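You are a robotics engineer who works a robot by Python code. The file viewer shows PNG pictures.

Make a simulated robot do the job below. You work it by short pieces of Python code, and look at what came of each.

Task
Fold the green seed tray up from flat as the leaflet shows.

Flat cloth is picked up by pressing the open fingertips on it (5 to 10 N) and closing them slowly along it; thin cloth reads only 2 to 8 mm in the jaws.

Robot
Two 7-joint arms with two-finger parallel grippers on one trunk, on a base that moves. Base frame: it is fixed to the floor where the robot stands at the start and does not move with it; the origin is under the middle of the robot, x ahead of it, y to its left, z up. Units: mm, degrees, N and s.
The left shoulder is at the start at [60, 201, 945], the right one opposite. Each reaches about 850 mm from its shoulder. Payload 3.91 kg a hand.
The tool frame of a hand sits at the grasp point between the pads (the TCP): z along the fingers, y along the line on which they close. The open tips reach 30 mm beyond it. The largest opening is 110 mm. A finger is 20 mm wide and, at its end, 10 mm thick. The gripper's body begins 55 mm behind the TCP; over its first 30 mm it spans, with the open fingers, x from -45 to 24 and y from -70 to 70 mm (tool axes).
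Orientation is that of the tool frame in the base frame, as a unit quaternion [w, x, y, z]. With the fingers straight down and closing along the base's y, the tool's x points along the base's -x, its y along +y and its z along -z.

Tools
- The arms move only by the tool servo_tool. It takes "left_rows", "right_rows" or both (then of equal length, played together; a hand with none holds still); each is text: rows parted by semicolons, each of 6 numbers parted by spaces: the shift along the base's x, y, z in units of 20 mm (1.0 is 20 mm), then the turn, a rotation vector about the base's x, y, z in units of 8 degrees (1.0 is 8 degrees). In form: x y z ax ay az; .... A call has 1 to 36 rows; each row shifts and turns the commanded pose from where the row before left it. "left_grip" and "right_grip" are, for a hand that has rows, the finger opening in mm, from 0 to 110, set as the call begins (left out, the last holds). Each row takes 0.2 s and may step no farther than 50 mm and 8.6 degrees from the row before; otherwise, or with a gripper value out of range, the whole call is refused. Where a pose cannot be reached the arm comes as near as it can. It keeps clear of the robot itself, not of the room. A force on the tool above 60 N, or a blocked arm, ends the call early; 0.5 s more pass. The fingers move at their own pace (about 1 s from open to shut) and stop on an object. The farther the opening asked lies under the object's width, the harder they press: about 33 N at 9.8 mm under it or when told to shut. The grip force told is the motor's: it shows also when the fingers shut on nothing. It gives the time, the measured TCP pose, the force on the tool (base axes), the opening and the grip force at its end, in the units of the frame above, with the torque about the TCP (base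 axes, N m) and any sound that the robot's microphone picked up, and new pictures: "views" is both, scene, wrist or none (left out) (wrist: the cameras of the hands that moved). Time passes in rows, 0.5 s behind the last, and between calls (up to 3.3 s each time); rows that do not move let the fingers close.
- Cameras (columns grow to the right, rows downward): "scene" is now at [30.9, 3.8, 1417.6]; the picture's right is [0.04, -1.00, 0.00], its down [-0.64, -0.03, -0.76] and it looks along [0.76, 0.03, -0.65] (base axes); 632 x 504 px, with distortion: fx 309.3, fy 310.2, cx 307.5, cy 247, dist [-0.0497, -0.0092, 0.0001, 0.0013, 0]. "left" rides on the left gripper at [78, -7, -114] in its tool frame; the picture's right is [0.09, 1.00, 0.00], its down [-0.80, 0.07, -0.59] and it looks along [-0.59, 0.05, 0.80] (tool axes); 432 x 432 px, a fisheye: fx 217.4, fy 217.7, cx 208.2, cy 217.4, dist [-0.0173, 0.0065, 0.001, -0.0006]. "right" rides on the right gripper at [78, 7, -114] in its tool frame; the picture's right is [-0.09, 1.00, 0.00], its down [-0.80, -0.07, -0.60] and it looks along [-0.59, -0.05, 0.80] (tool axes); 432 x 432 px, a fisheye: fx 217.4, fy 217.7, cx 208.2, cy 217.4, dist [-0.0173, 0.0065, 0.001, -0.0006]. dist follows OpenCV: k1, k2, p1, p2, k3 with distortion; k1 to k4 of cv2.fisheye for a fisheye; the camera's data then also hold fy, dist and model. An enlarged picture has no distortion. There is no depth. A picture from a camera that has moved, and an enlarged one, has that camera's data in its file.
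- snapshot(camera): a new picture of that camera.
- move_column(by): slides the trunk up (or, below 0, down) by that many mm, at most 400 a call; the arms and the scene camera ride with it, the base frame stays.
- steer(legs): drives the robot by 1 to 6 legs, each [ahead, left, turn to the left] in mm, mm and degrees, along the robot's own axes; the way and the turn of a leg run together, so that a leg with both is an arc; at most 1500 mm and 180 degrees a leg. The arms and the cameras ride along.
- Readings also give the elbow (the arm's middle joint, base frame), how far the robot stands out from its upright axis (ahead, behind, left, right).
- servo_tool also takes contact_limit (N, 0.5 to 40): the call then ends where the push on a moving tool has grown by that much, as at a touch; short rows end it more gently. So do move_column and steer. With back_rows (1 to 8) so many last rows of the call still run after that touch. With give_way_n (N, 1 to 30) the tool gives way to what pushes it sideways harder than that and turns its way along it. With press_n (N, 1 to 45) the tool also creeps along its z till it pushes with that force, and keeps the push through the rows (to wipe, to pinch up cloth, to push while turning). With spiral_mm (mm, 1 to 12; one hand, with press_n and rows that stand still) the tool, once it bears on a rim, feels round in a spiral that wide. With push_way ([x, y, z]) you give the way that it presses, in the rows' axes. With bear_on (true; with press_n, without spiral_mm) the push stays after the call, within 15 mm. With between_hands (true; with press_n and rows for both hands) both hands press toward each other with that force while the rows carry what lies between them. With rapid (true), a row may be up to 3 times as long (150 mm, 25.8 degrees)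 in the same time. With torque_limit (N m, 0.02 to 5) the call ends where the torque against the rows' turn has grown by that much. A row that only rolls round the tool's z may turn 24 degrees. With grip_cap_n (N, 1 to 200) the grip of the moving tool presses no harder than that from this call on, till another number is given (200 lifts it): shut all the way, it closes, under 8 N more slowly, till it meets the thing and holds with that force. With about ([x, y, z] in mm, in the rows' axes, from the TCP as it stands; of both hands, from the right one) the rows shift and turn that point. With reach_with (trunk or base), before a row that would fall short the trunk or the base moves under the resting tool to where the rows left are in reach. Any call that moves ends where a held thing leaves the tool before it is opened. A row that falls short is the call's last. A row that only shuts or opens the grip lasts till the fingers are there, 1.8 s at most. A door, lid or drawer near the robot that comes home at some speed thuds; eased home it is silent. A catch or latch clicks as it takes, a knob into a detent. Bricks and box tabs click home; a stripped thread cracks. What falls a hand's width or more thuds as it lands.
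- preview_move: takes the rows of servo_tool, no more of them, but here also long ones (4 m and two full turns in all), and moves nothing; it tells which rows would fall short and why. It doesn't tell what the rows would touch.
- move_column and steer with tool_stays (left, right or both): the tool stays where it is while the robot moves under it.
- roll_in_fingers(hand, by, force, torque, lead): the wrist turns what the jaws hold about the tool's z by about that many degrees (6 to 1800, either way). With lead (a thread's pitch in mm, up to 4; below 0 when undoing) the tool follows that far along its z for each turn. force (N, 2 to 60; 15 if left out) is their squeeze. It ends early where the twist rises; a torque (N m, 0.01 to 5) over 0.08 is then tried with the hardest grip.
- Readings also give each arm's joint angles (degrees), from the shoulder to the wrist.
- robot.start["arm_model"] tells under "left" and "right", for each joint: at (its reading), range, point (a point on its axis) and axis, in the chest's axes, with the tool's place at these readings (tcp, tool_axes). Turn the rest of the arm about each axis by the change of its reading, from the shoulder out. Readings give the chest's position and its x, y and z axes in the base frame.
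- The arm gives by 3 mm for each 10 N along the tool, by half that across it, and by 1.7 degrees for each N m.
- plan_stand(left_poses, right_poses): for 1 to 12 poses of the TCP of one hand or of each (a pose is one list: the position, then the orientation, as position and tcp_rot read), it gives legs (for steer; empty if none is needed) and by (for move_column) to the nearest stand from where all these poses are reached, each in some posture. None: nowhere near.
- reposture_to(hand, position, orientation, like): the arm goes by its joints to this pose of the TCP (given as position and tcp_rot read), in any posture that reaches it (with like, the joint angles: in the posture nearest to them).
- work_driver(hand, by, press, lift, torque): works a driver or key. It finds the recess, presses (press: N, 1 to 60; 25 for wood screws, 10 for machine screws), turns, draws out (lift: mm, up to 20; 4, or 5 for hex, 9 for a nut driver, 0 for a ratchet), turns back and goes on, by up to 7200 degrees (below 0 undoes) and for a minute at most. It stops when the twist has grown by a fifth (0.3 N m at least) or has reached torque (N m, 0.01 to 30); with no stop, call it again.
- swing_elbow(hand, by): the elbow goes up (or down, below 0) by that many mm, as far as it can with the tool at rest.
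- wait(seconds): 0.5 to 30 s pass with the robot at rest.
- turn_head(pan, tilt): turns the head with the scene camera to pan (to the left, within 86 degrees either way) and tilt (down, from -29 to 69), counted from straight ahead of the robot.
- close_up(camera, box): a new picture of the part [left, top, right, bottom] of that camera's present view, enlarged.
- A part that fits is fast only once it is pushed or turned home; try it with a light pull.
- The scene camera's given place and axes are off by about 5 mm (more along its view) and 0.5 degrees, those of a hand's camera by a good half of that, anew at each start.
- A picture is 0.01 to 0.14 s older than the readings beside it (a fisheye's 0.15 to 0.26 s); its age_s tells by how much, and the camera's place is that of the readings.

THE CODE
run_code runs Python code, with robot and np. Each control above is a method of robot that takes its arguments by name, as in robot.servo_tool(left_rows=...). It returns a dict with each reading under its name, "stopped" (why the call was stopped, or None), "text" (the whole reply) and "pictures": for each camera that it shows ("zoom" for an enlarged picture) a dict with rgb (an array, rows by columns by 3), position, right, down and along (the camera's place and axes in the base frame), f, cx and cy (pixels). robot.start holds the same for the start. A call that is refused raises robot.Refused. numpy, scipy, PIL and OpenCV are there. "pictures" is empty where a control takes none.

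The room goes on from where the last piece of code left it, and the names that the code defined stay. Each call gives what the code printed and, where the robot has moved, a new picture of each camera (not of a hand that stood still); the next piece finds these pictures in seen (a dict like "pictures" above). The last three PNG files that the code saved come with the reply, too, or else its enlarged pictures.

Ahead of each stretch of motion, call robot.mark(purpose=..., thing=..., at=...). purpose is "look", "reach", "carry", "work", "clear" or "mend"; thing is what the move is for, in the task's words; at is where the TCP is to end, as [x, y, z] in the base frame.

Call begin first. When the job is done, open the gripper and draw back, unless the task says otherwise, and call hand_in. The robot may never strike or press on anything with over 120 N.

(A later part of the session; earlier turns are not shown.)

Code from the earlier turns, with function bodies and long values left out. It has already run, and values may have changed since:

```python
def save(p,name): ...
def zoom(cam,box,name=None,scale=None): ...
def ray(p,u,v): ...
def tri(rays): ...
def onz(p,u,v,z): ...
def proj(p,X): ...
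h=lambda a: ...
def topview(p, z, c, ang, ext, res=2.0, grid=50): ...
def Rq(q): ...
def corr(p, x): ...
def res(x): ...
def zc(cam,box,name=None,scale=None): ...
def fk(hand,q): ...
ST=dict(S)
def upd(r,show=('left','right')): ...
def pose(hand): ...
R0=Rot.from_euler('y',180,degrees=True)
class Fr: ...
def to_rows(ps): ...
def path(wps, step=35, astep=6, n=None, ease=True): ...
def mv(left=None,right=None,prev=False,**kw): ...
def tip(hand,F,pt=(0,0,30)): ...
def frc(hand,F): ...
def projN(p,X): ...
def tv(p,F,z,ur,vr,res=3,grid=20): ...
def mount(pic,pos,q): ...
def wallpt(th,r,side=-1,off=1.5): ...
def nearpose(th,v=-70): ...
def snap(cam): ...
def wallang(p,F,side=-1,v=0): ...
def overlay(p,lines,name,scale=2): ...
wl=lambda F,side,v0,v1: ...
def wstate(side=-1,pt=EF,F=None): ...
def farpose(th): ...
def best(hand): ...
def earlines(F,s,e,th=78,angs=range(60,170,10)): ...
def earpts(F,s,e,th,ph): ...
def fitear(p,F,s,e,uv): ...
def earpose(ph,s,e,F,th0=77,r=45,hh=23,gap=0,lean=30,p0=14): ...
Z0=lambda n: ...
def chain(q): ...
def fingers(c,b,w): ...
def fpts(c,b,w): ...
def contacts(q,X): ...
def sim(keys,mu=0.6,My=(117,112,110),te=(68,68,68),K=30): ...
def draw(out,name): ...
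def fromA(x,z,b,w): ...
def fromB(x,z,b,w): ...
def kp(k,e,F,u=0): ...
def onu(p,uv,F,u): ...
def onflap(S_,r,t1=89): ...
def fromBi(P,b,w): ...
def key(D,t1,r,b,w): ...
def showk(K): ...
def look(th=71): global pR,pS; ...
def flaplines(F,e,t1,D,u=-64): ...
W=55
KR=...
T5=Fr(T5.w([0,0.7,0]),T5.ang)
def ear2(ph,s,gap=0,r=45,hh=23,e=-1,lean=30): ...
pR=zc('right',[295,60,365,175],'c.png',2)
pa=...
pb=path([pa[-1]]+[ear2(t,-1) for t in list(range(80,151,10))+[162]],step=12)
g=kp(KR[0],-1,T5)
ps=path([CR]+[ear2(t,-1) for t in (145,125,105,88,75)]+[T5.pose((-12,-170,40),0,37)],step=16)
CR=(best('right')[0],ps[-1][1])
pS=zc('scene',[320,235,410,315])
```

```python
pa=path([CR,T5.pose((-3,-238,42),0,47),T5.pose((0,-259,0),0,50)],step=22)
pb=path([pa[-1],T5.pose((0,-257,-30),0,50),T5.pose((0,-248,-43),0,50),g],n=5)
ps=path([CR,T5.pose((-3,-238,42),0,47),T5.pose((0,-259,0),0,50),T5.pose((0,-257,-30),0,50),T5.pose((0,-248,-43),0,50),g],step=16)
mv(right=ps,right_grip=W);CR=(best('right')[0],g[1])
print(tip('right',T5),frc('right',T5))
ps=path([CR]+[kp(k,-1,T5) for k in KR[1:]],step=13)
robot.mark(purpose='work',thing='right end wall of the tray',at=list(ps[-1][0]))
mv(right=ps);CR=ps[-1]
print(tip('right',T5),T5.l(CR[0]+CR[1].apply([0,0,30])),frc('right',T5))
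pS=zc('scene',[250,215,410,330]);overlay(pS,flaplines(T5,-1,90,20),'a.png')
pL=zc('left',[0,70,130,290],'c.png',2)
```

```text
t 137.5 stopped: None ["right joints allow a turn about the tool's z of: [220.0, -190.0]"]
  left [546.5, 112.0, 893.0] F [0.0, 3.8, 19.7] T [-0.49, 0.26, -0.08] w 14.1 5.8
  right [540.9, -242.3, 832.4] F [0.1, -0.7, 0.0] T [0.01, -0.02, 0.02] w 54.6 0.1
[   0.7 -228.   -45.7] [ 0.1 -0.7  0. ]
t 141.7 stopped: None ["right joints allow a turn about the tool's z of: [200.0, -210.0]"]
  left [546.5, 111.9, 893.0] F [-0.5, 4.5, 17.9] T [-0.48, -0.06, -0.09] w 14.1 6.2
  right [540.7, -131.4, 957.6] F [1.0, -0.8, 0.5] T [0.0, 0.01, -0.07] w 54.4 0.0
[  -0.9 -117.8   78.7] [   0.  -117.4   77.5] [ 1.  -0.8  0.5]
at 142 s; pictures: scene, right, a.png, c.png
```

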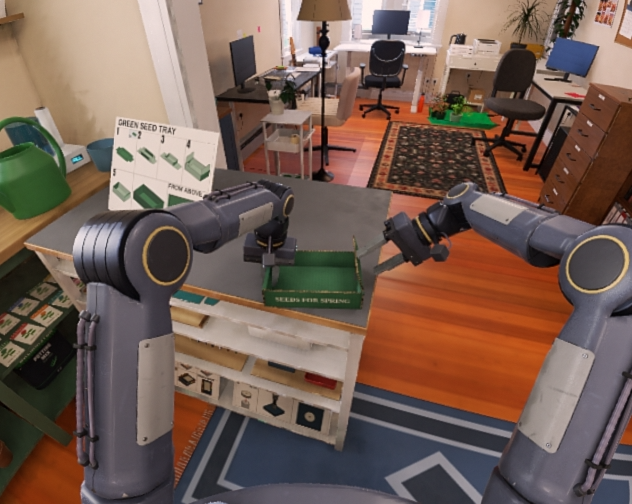

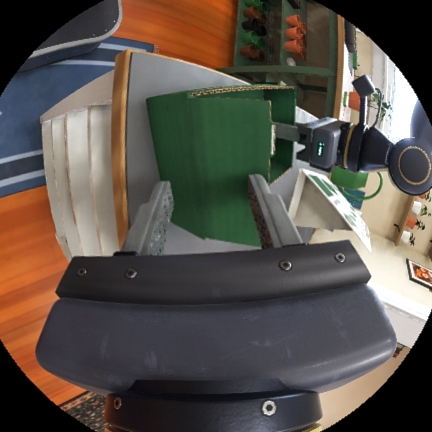

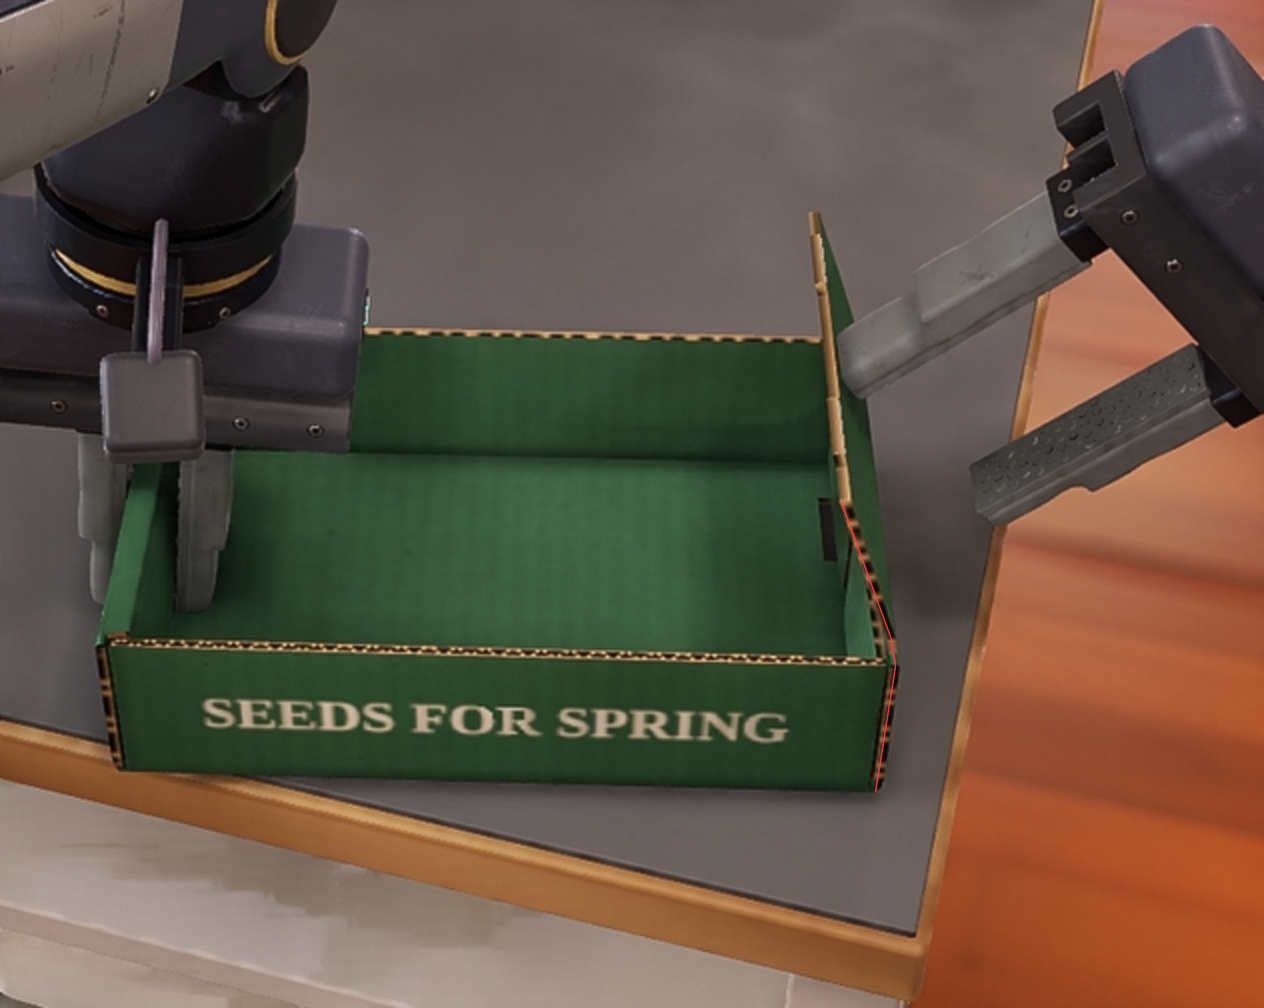

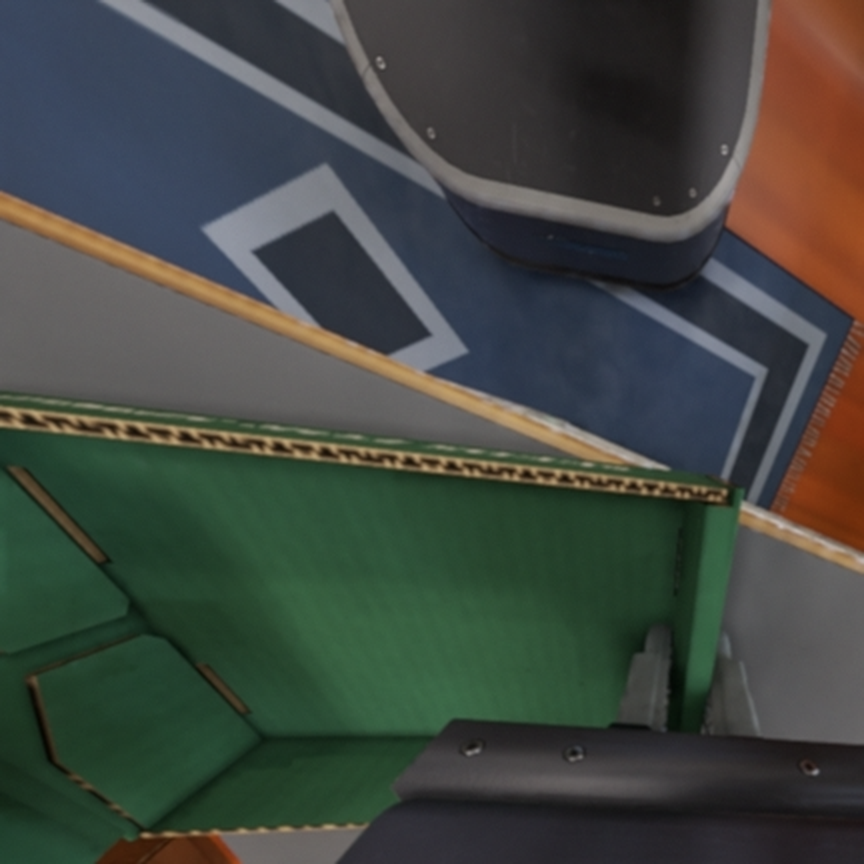

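```python
robot.mark(purpose='work',thing='right inner wall of the tray',at=list(kp((1.2,10,-7,0),-1,T5)[0]))
K3=[key(45,90,37,43,55),key(60,90,36,37,55),key(78,90,35,31,55),key(95,90,35,26,55)]
ps=path([CR]+[kp(k,-1,T5) for k in K3],n=8)
mv(right=ps);CR=ps[-1]
print(tip('right',T5),T5.l(CR[0]+CR[1].apply([0,0,30])),frc('right',T5))
pS=zc('scene',[310,235,400,315]);overlay(pS,flaplines(T5,-1,90,95),'a.png')
if np.linalg.norm(ST['right_ft_force'])<7:
    K4=[key(108,88,35,20,40),key(122,89,36,13,40),key(134,90,37,6,40)];showk(K4)
    ps=path([CR]+[kp(k,-1,T5) for k in K4],n=6)
    mv(right=ps,right_grip=40);CR=ps[-1]
    print(tip('right',T5),T5.l(CR[0]+CR[1].apply([0,0,30])),frc('right',T5))
    if np.linalg.norm(ST['right_ft_force'])<7:
        ps=path([CR,kp((6.5,19.5,-7,31),-1,T5)],n=4)
        mv(right=ps,right_grip=31);CR=ps[-1]
        print(tip('right',T5),T5.l(CR[0]+CR[1].apply([0,0,30])),frc('right',T5))
    pS=zc('scene',[310,235,400,315]);overlay(pS,flaplines(T5,-1,90,160),'b.png')
    pL=zc('left',[0,70,130,290],'c.png',2)
```

```text
t 143.7 stopped: None ["right joints allow a turn about the tool's z of: [190.0, -220.0]"]
  left [546.5, 111.9, 893.0] F [-1.7, 2.4, 18.4] T [-0.49, -0.02, -0.07] w 14.1 6.0
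  right [541.8, -96.9, 932.5] F [-0.1, 0.2, 2.9] T [0.06, 0.01, -0.04] w 54.9 0.7
[ -0.3 -92.3  46.7] [ -0.  -92.9  45.9] [-0.1  0.2  2.9]
[18.5 42.2 20.  40. ] A [-0.3 35.3]
[16.7 35.3 13.  40. ] A [-2.8 30.9]
[13.9 30.2  6.  40. ] A [-6.  28.1]
t 145.2 stopped: None ["right joints allow a turn about the tool's z of: [190.0, -210.0]"]
  left [546.5, 111.9, 893.0] F [0.6, 1.7, 18.4] T [-0.47, 0.06, -0.04] w 14.1 5.9
  right [541.9, -89.2, 921.8] F [-0.4, -0.1, 3.5] T [0.05, 0.01, 0.06] w 40.0 0.6
[ -0.2 -94.5  33. ] [ -0.  -94.3  30.7] [-0.4 -0.1  3.5]
t 146.4 stopped: None ["right joints allow a turn about the tool's z of: [190.0, -210.0]"]
  left [546.4, 111.8, 893.0] F [1.2, 1.9, 18.5] T [-0.49, 0.21, -0.11] w 14.0 6.2
  right [540.3, -89.1, 909.2] F [-1.2, 2.2, 2.5] T [0.1, 0.02, 0.04] w 31.3 1.5
[  -1.8 -101.3   20.4] [   0.  -101.7   20. ] [-1.2  2.2  2.5]
at 146 s; pictures: scene, right, a.png, b.png, c.png
```

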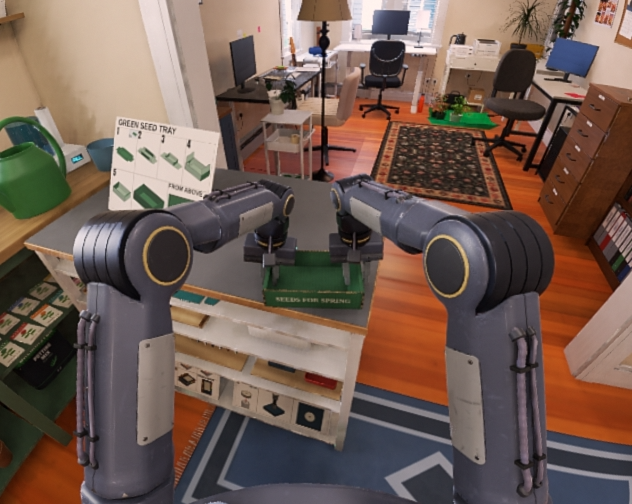

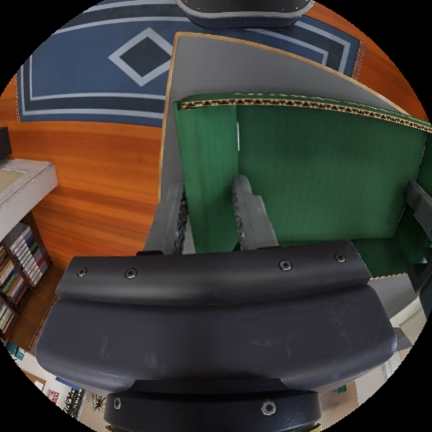

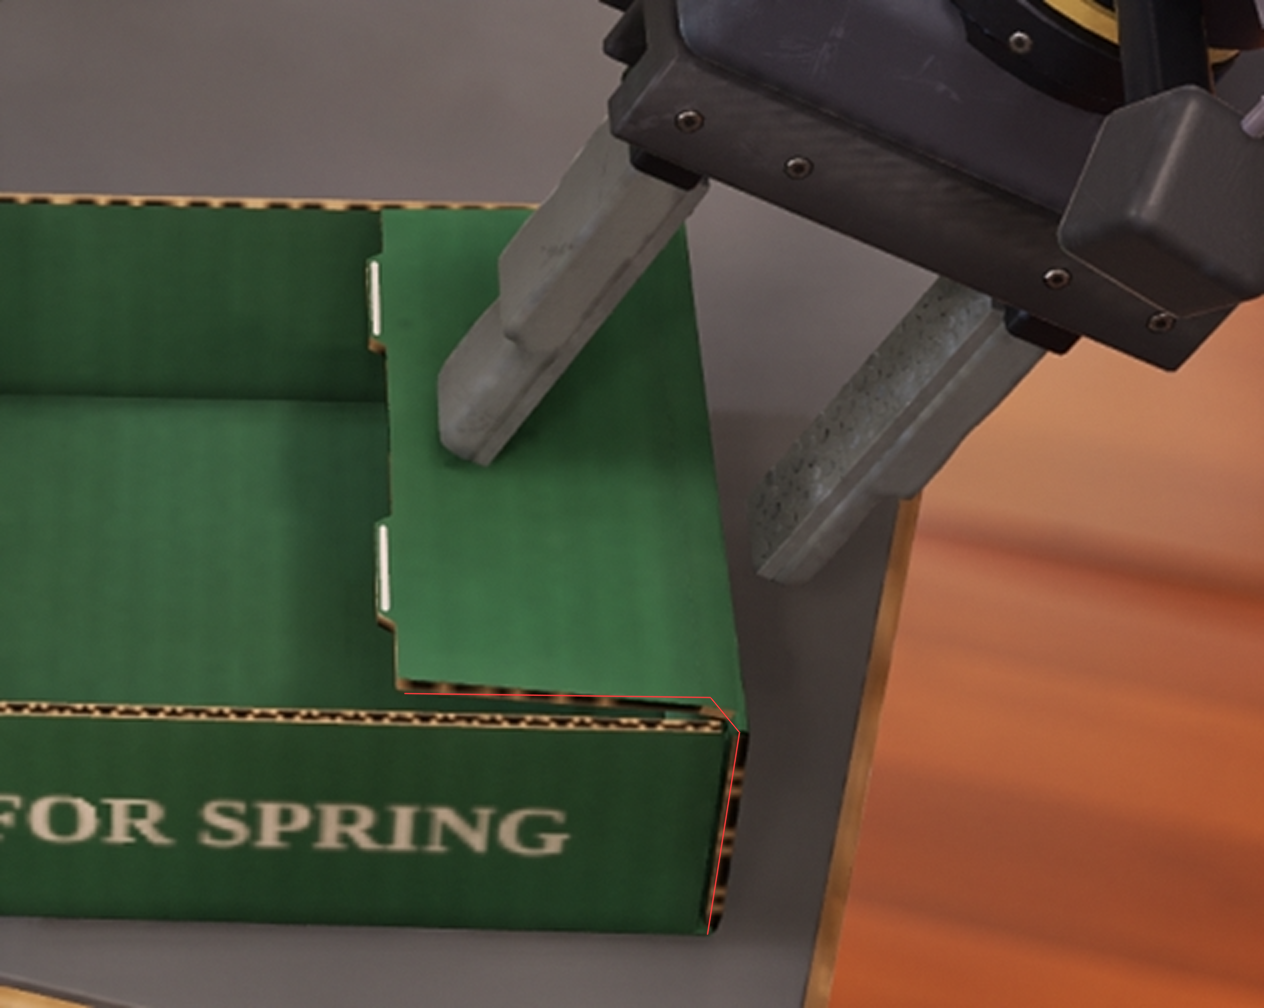

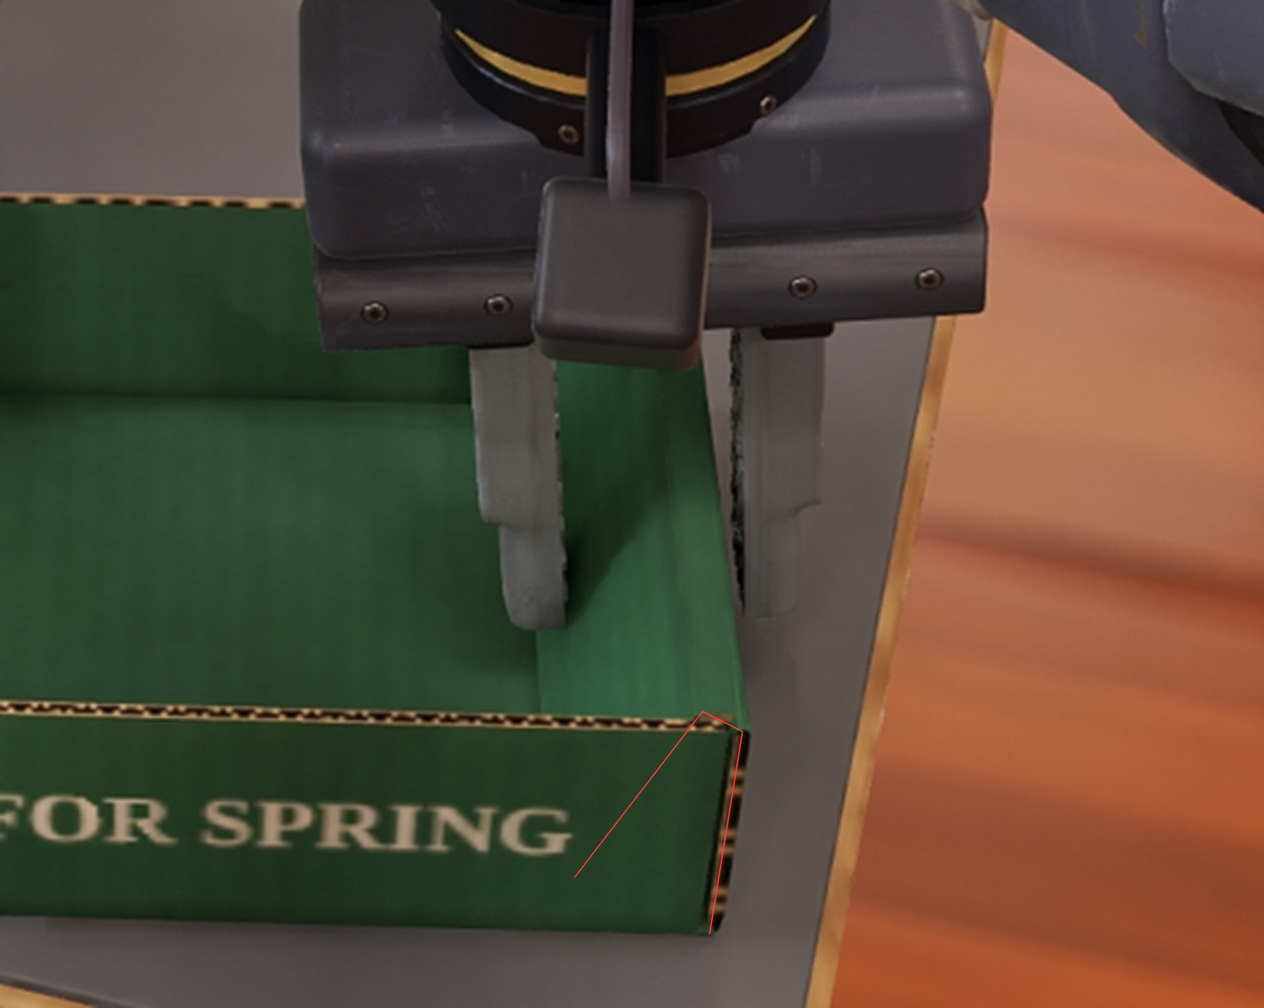

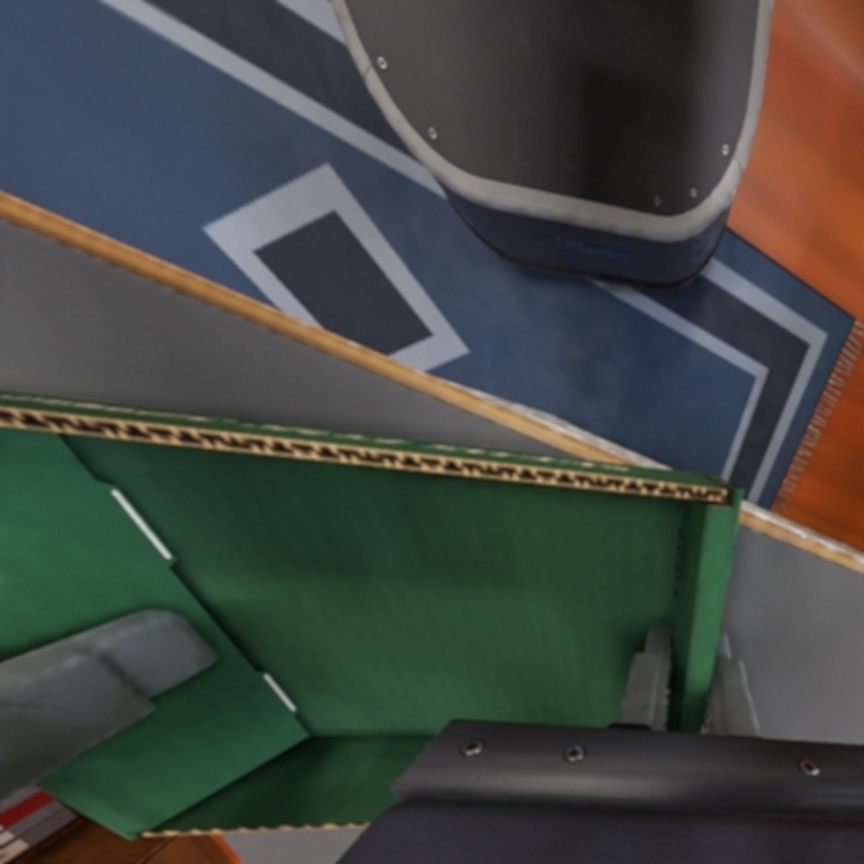

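```python
ps=path([CR,kp((1.2,19,-7,0),-1,T5)],n=3,ease=False);ps+=[ps[-1]]*3
r=mv(right=ps,right_grip=0,grip_cap_n=28);CR=ps[-1]
print(tip('right',T5),T5.l(CR[0]+CR[1].apply([0,0,30])),frc('right',T5))
pS=zc('scene',[250,225,400,325],'a.png',2)
pR=zc('right',[150,80,270,200],'b.png',2)
pL=zc('left',[0,110,90,270],'c.png',2)
```

```text
t 148.0 stopped: None ["right joints allow a turn about the tool's z of: [190.0, -210.0]"]
  left [547.0, 110.8, 893.6] F [0.3, 0.7, 17.9] T [-0.5, -0.07, -0.03] w 14.0 5.5
  right [541.1, -94.8, 911.8] F [-3.8, -0.1, 8.7] T [0.57, -0.05, 0.04] w 11.1 17.7
[  -1.1 -106.6   22.9] [   0.  -107.    19.5] [-3.8 -0.1  8.7]
at 148 s; pictures: scene, right, a.png, b.png, c.png
```

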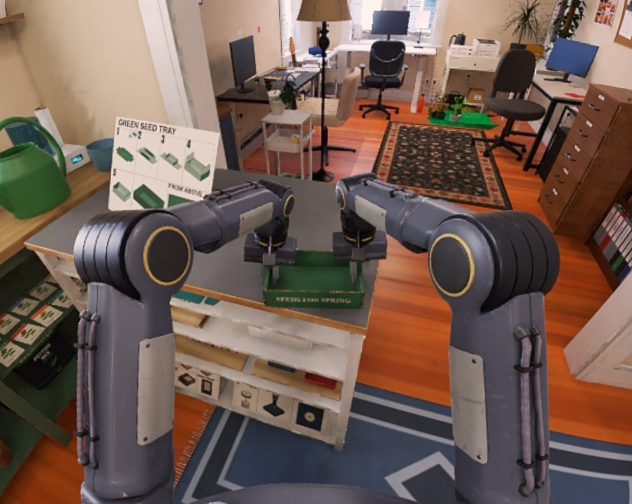

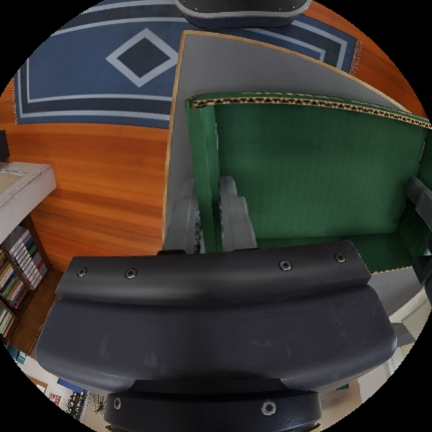

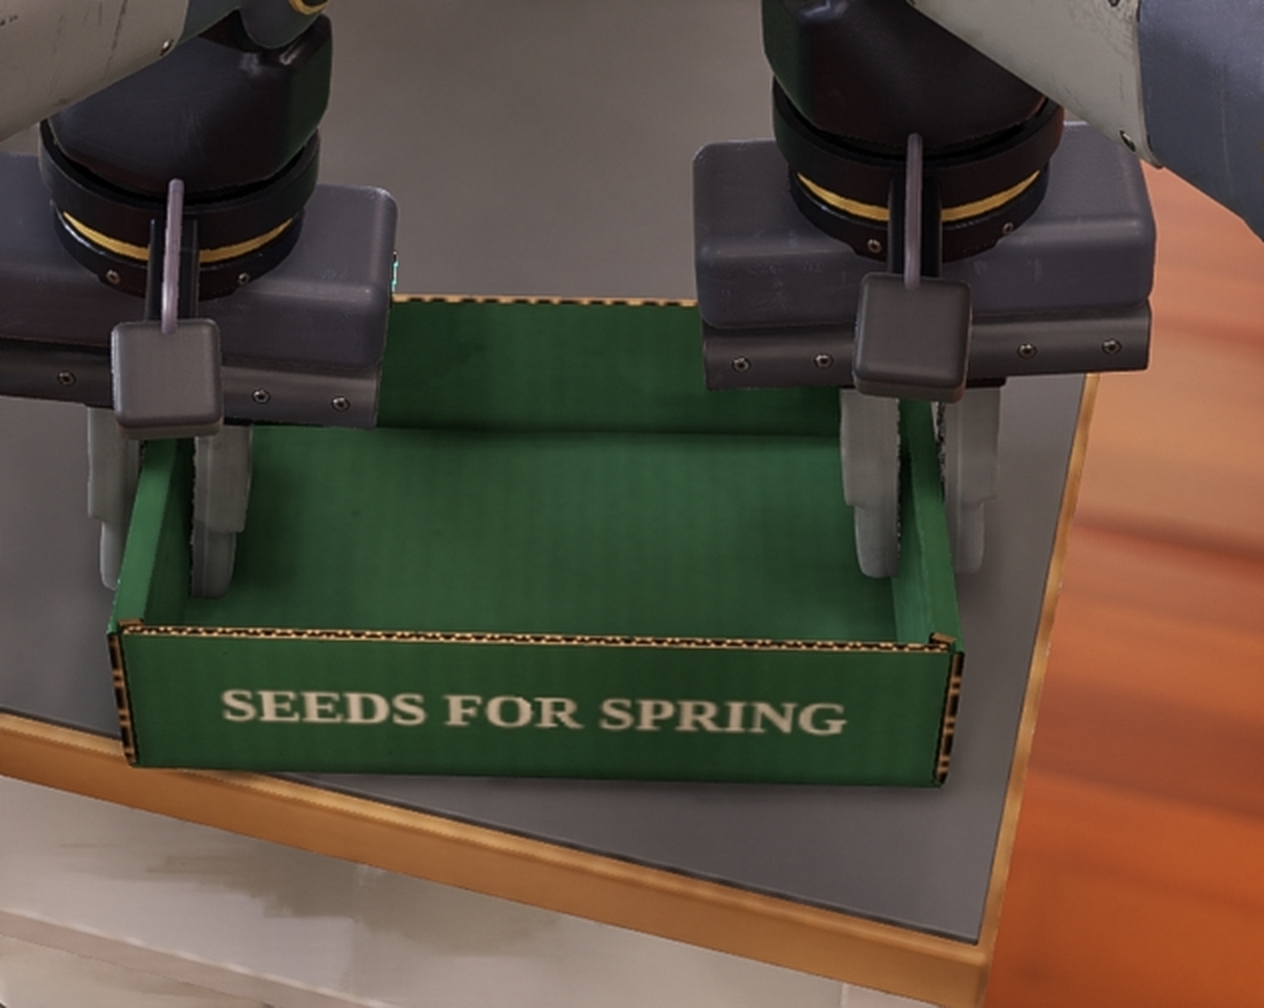

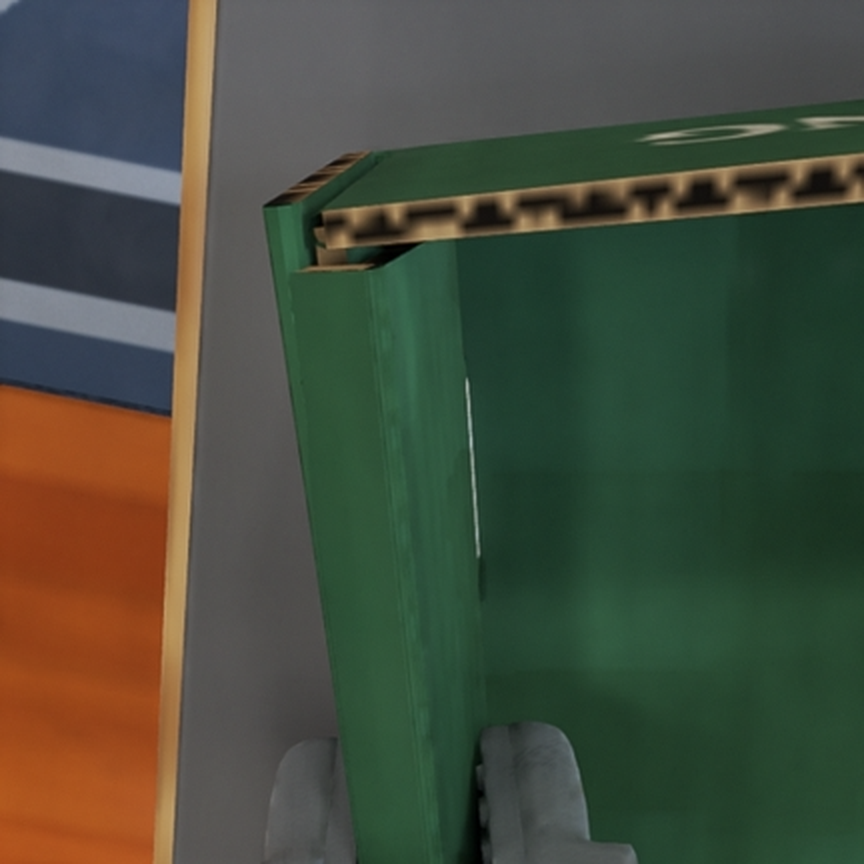

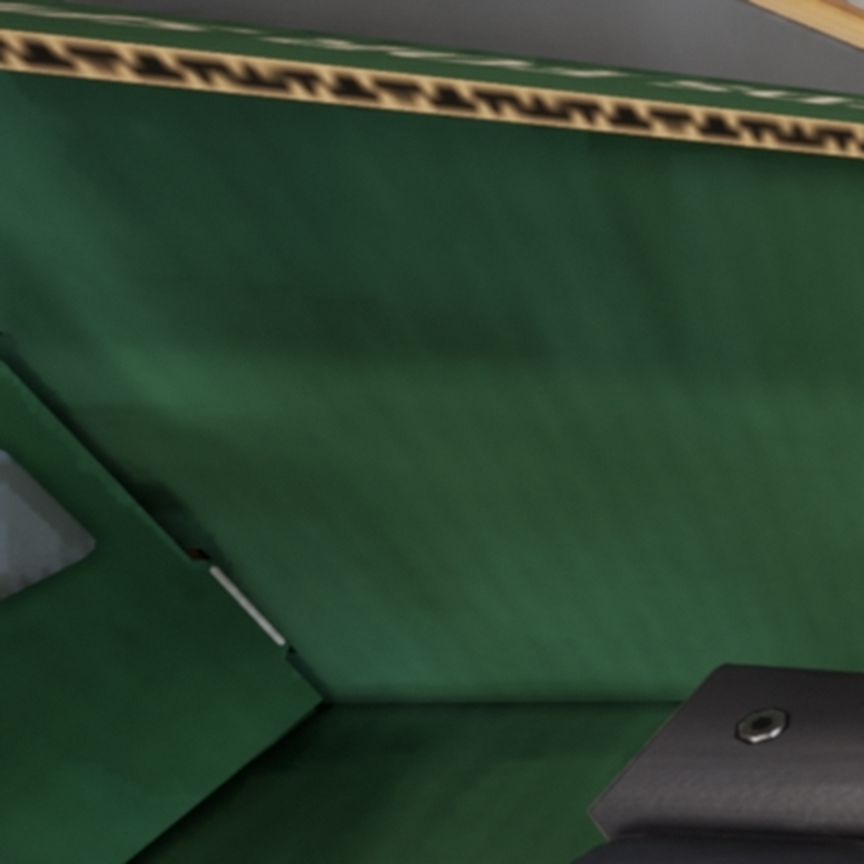

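```python
print(np.degrees((T5.R.inv()*pose('right')[1]*R0.inv()).as_rotvec()),np.degrees((T5.R.inv()*pose('left')[1]*R0.inv()).as_rotvec()))
ps=path([CR,kp((0.6,20,-8,0),-1,T5)],n=2,ease=False);ps+=[ps[-1]]*2
r=mv(right=ps,right_grip=0,grip_cap_n=200);CR=ps[-1]
print(tip('right',T5),T5.l(CR[0]+CR[1].apply([0,0,30])),frc('right',T5))
pS=zc('scene',[330,265,380,310],'a.png',2)
pR=zc('right',[170,85,250,165],'b.png',2)
pL=zc('left',[0,150,70,260],'c.png',2)
```

```text
[-5.5  0.2 -0.2] [ 6.4 -0.2  0.7]
t 148.8 stopped: None ["right joints allow a turn about the tool's z of: [190.0, -210.0]"]
  left [547.0, 110.7, 893.6] F [-0.3, 1.4, 17.2] T [-0.53, 0.05, 0.02] w 14.0 5.4
  right [541.3, -94.8, 911.7] F [-2.8, -0.3, 5.9] T [1.08, -0.02, 0.06] w 10.8 33.0
[  -0.8 -106.7   22.8] [   0.  -107.6   20.5] [-2.8 -0.3  5.9]
at 149 s; pictures: scene, a.png, b.png, c.png
```

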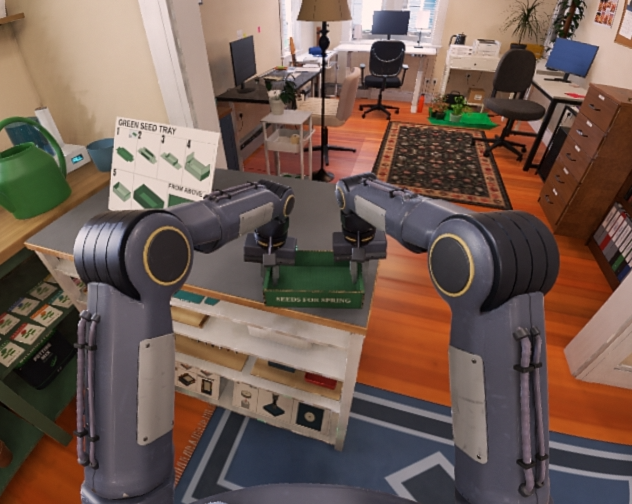

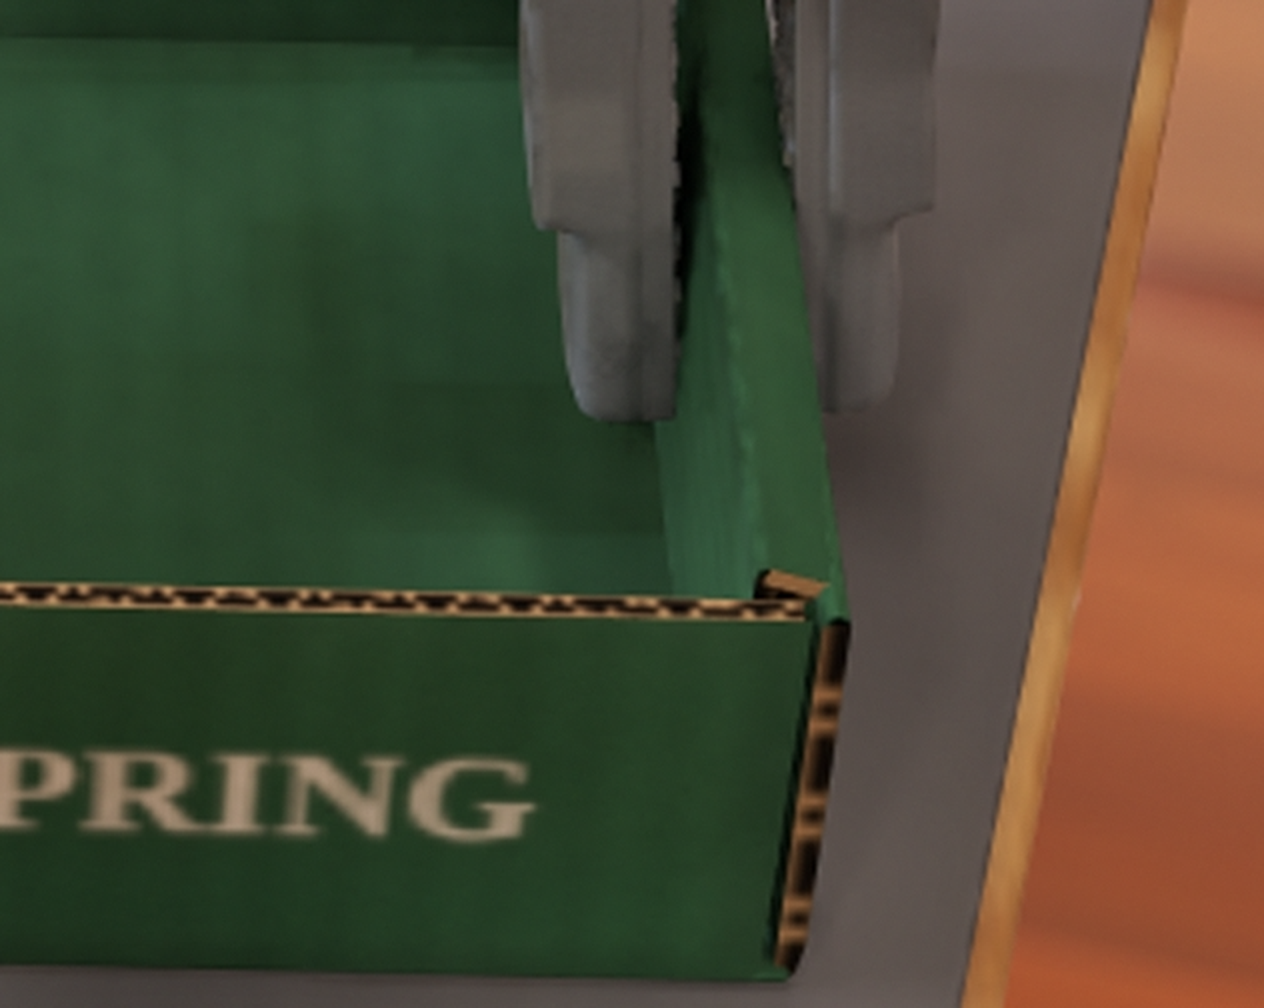

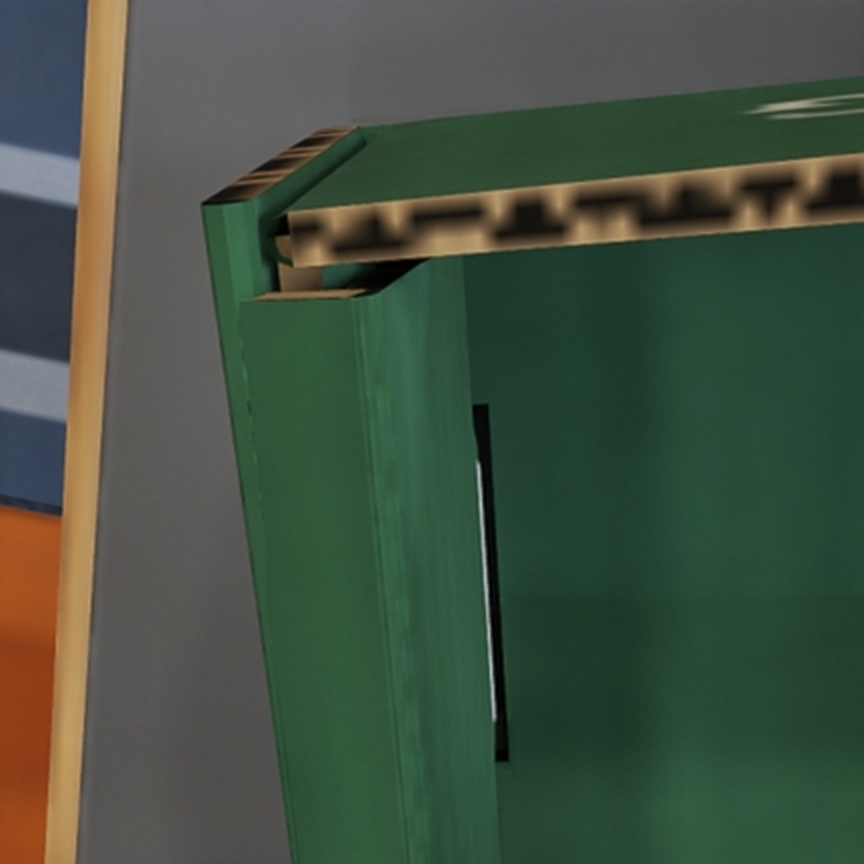

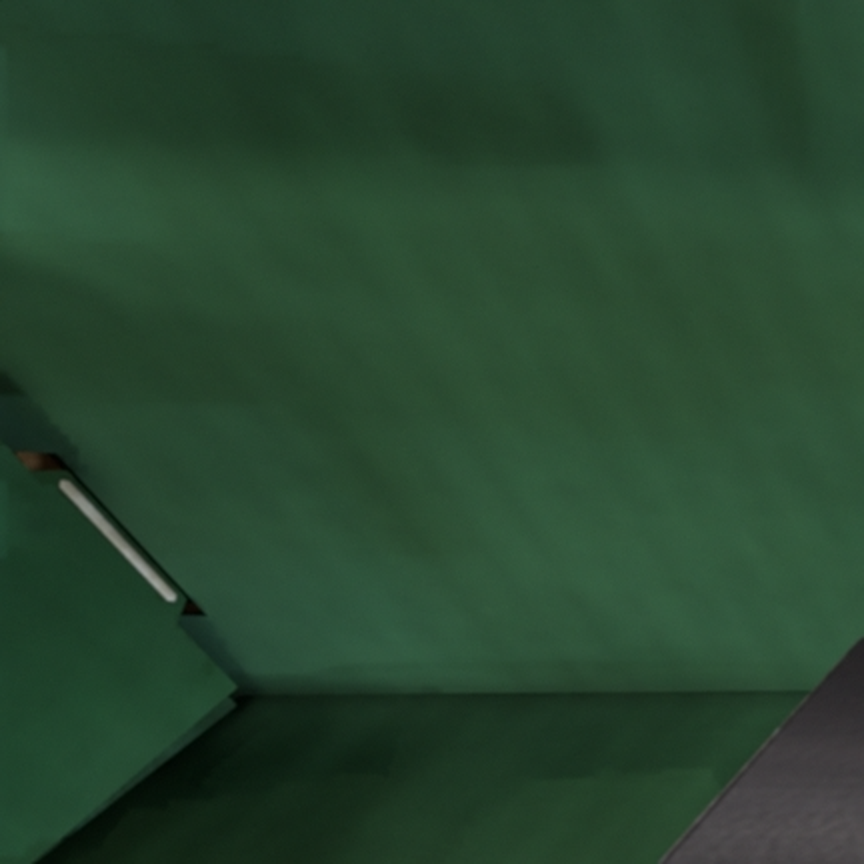

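```python
print(tip('left',T5), tip('right',T5)); print(CR)
a=zc('right',[150,60,290,200],'a.png',5)
b=zc('left',[0,130,110,280],'b.png',5)
c=zc('scene',[250,225,400,325],'c.png',5)
```

```text
[  2.3 105.2   4.8] [  -0.8 -106.7   22.8]
(array([542.1, -94.5, 909.2]), Rotation.from_matrix(array([[-1. ,  0. , -0. ],
                            [ 0. ,  1. , -0.1],
                            [-0. , -0.1, -1. ]])))
at 149 s; pictures: none, as the robot has not moved
```

View a.png

```text
The path a.png is not an absolute path, it should start with `/`. Maybe you meant /a.png?
```

```python
import os
from PIL import Image
def mont(names,out,h=600):
    ims=[Image.open(n).convert('RGB') for n in names]
    ims=[i.resize((int(i.width*h/i.height),h)) for i in ims]
    M=Image.new('RGB',(sum(i.width for i in ims),h));x=0
    for i in ims: M.paste(i,(x,0));x+=i.width
    M.save(out)
mont(['a.png','b.png','c.png'],'m1.png')
```

```text
at 149 s; pictures: m1.png
```

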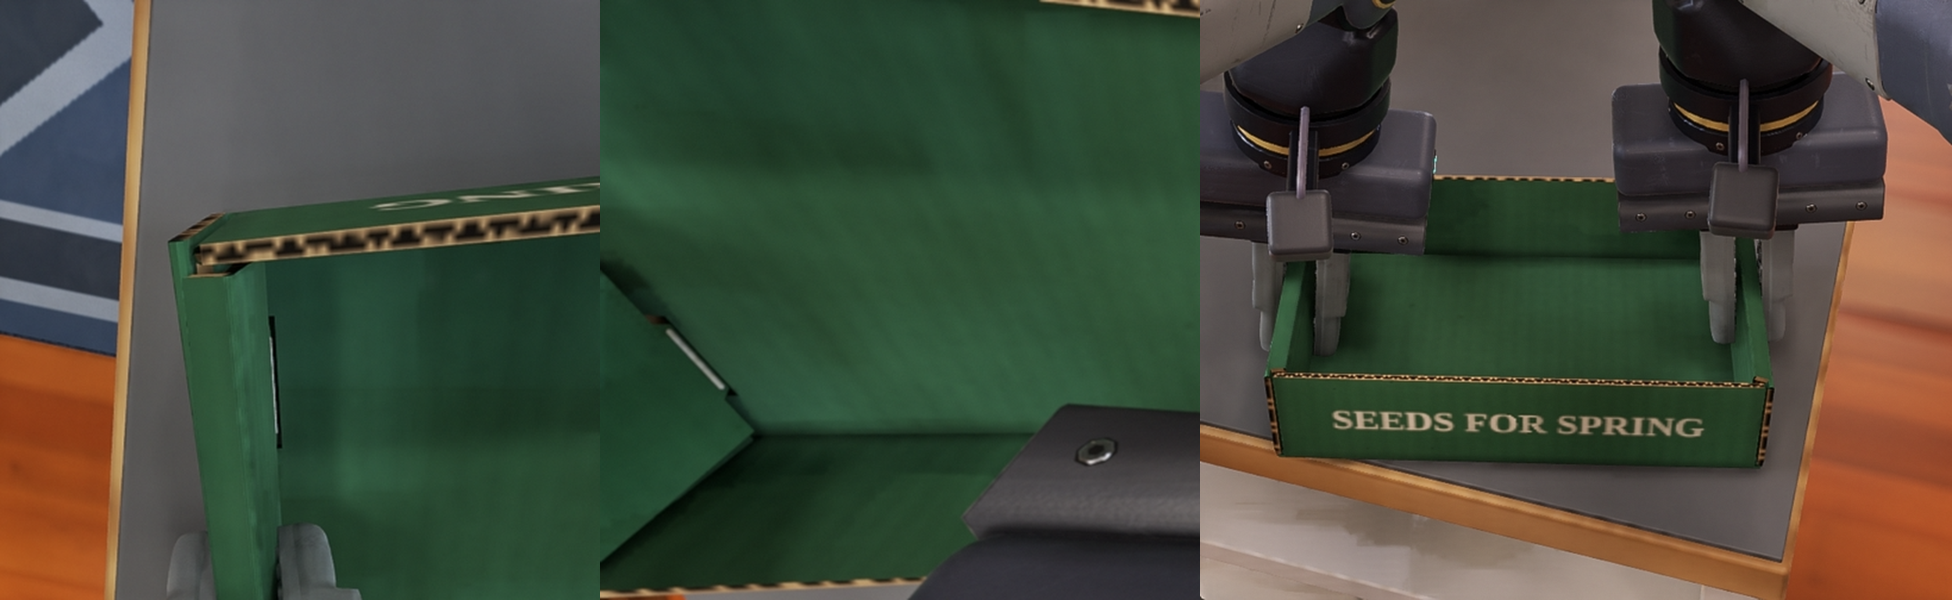

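```python
CR2=(CR[0]+[0,0,-9],CR[1])
robot.mark(purpose='work',thing='right inner wall of the seed tray',at=[float(x) for x in CR2[0]])
r=mv(right=path([CR,CR2],n=4,ease=False),right_grip=0,grip_cap_n=12,contact_limit=24)
print(tip('right',T5))
if 'click' not in r['text']:
    r=upd(robot.servo_tool(right_rows=Z0(3),right_grip=0,grip_cap_n=4))
    print(tip('right',T5))
a=zc('right',[150,60,290,200],'a.png')
b=zc('left',[0,130,110,280],'b.png')
c=zc('scene',[250,225,400,325],'c.png')
mont(['a.png','b.png','c.png'],'m1.png')
```

```text
t 150.0 stopped: None ["right joints allow a turn about the tool's z of: [190.0, -210.0]", 'heard: click, click']
  left [547.0, 110.7, 893.6] F [1.0, 0.4, 18.9] T [-0.5, -0.05, -0.03] w 14.0 5.2
  right [541.3, -96.6, 908.7] F [-1.7, 1.0, 19.2] T [0.47, 0.03, 0.07] w 12.6 14.2
[  -0.7 -109.    19.9]
at 150 s; pictures: scene, b.png, c.png, m1.png
```

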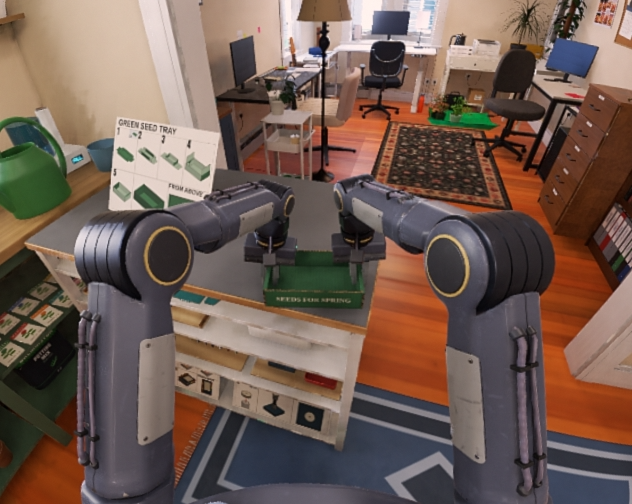

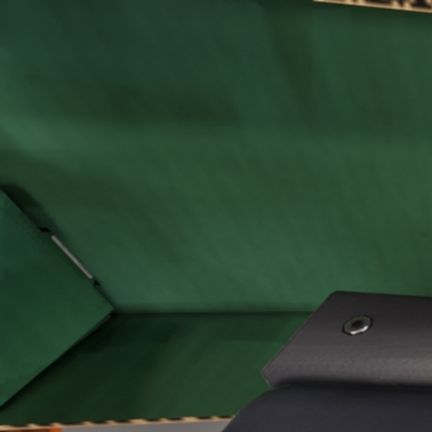

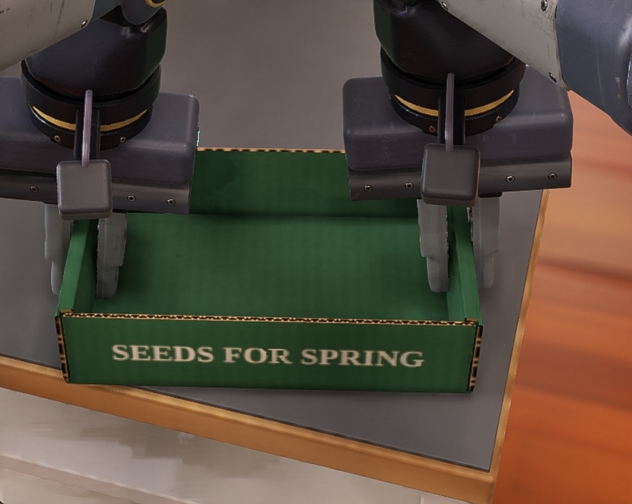

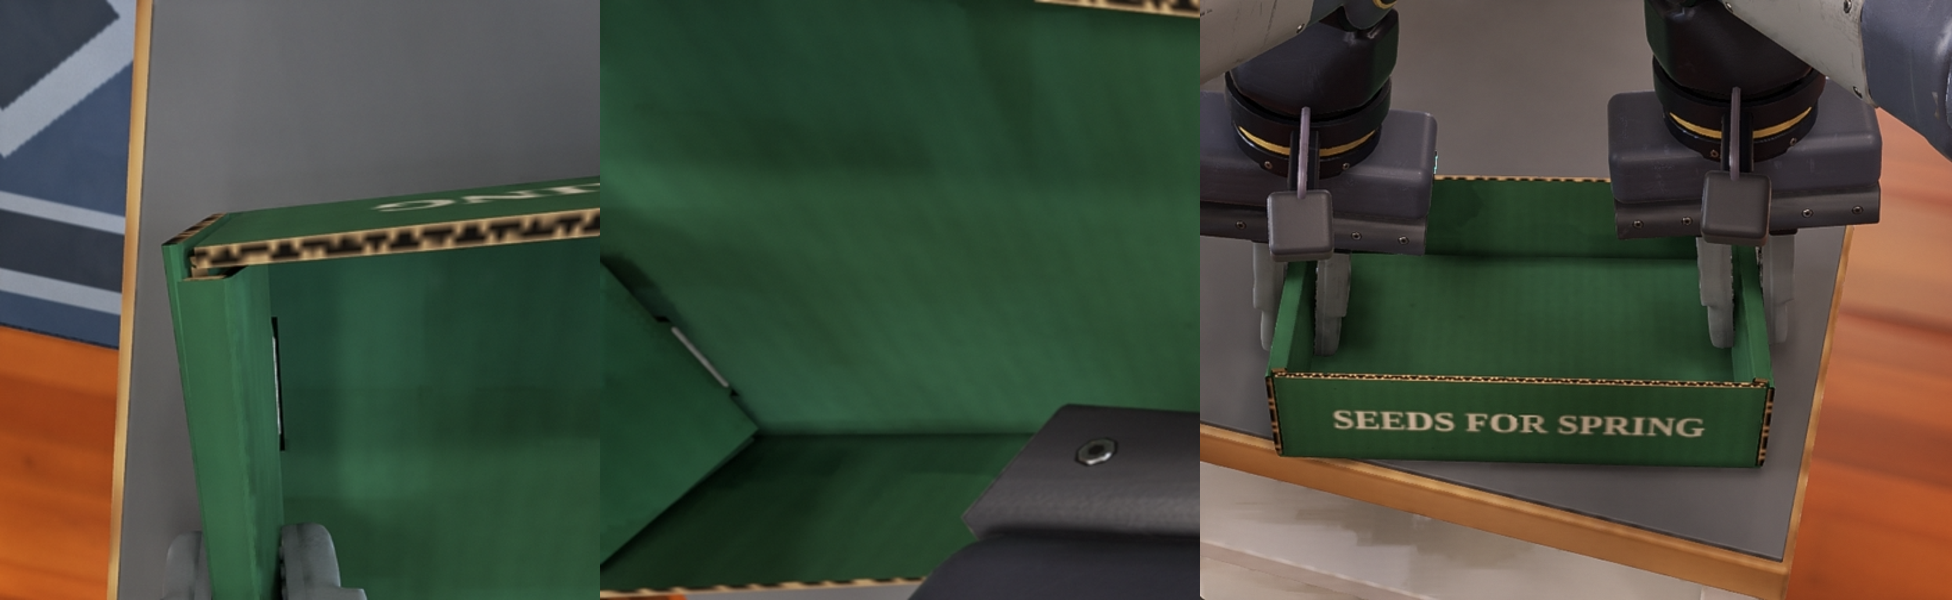

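```python
zc('scene',[250,280,285,310],'a.png')
zc('scene',[345,282,380,312],'b.png')
zc('left',[0,185,40,230],'c.png')
s=snap('right'); Image.fromarray(s['rgb']).save('d.png')
mont(['a.png','b.png','c.png','d.png'],'m1.png',500)
```

```text
at 150 s; pictures: b.png, c.png, d.png
```

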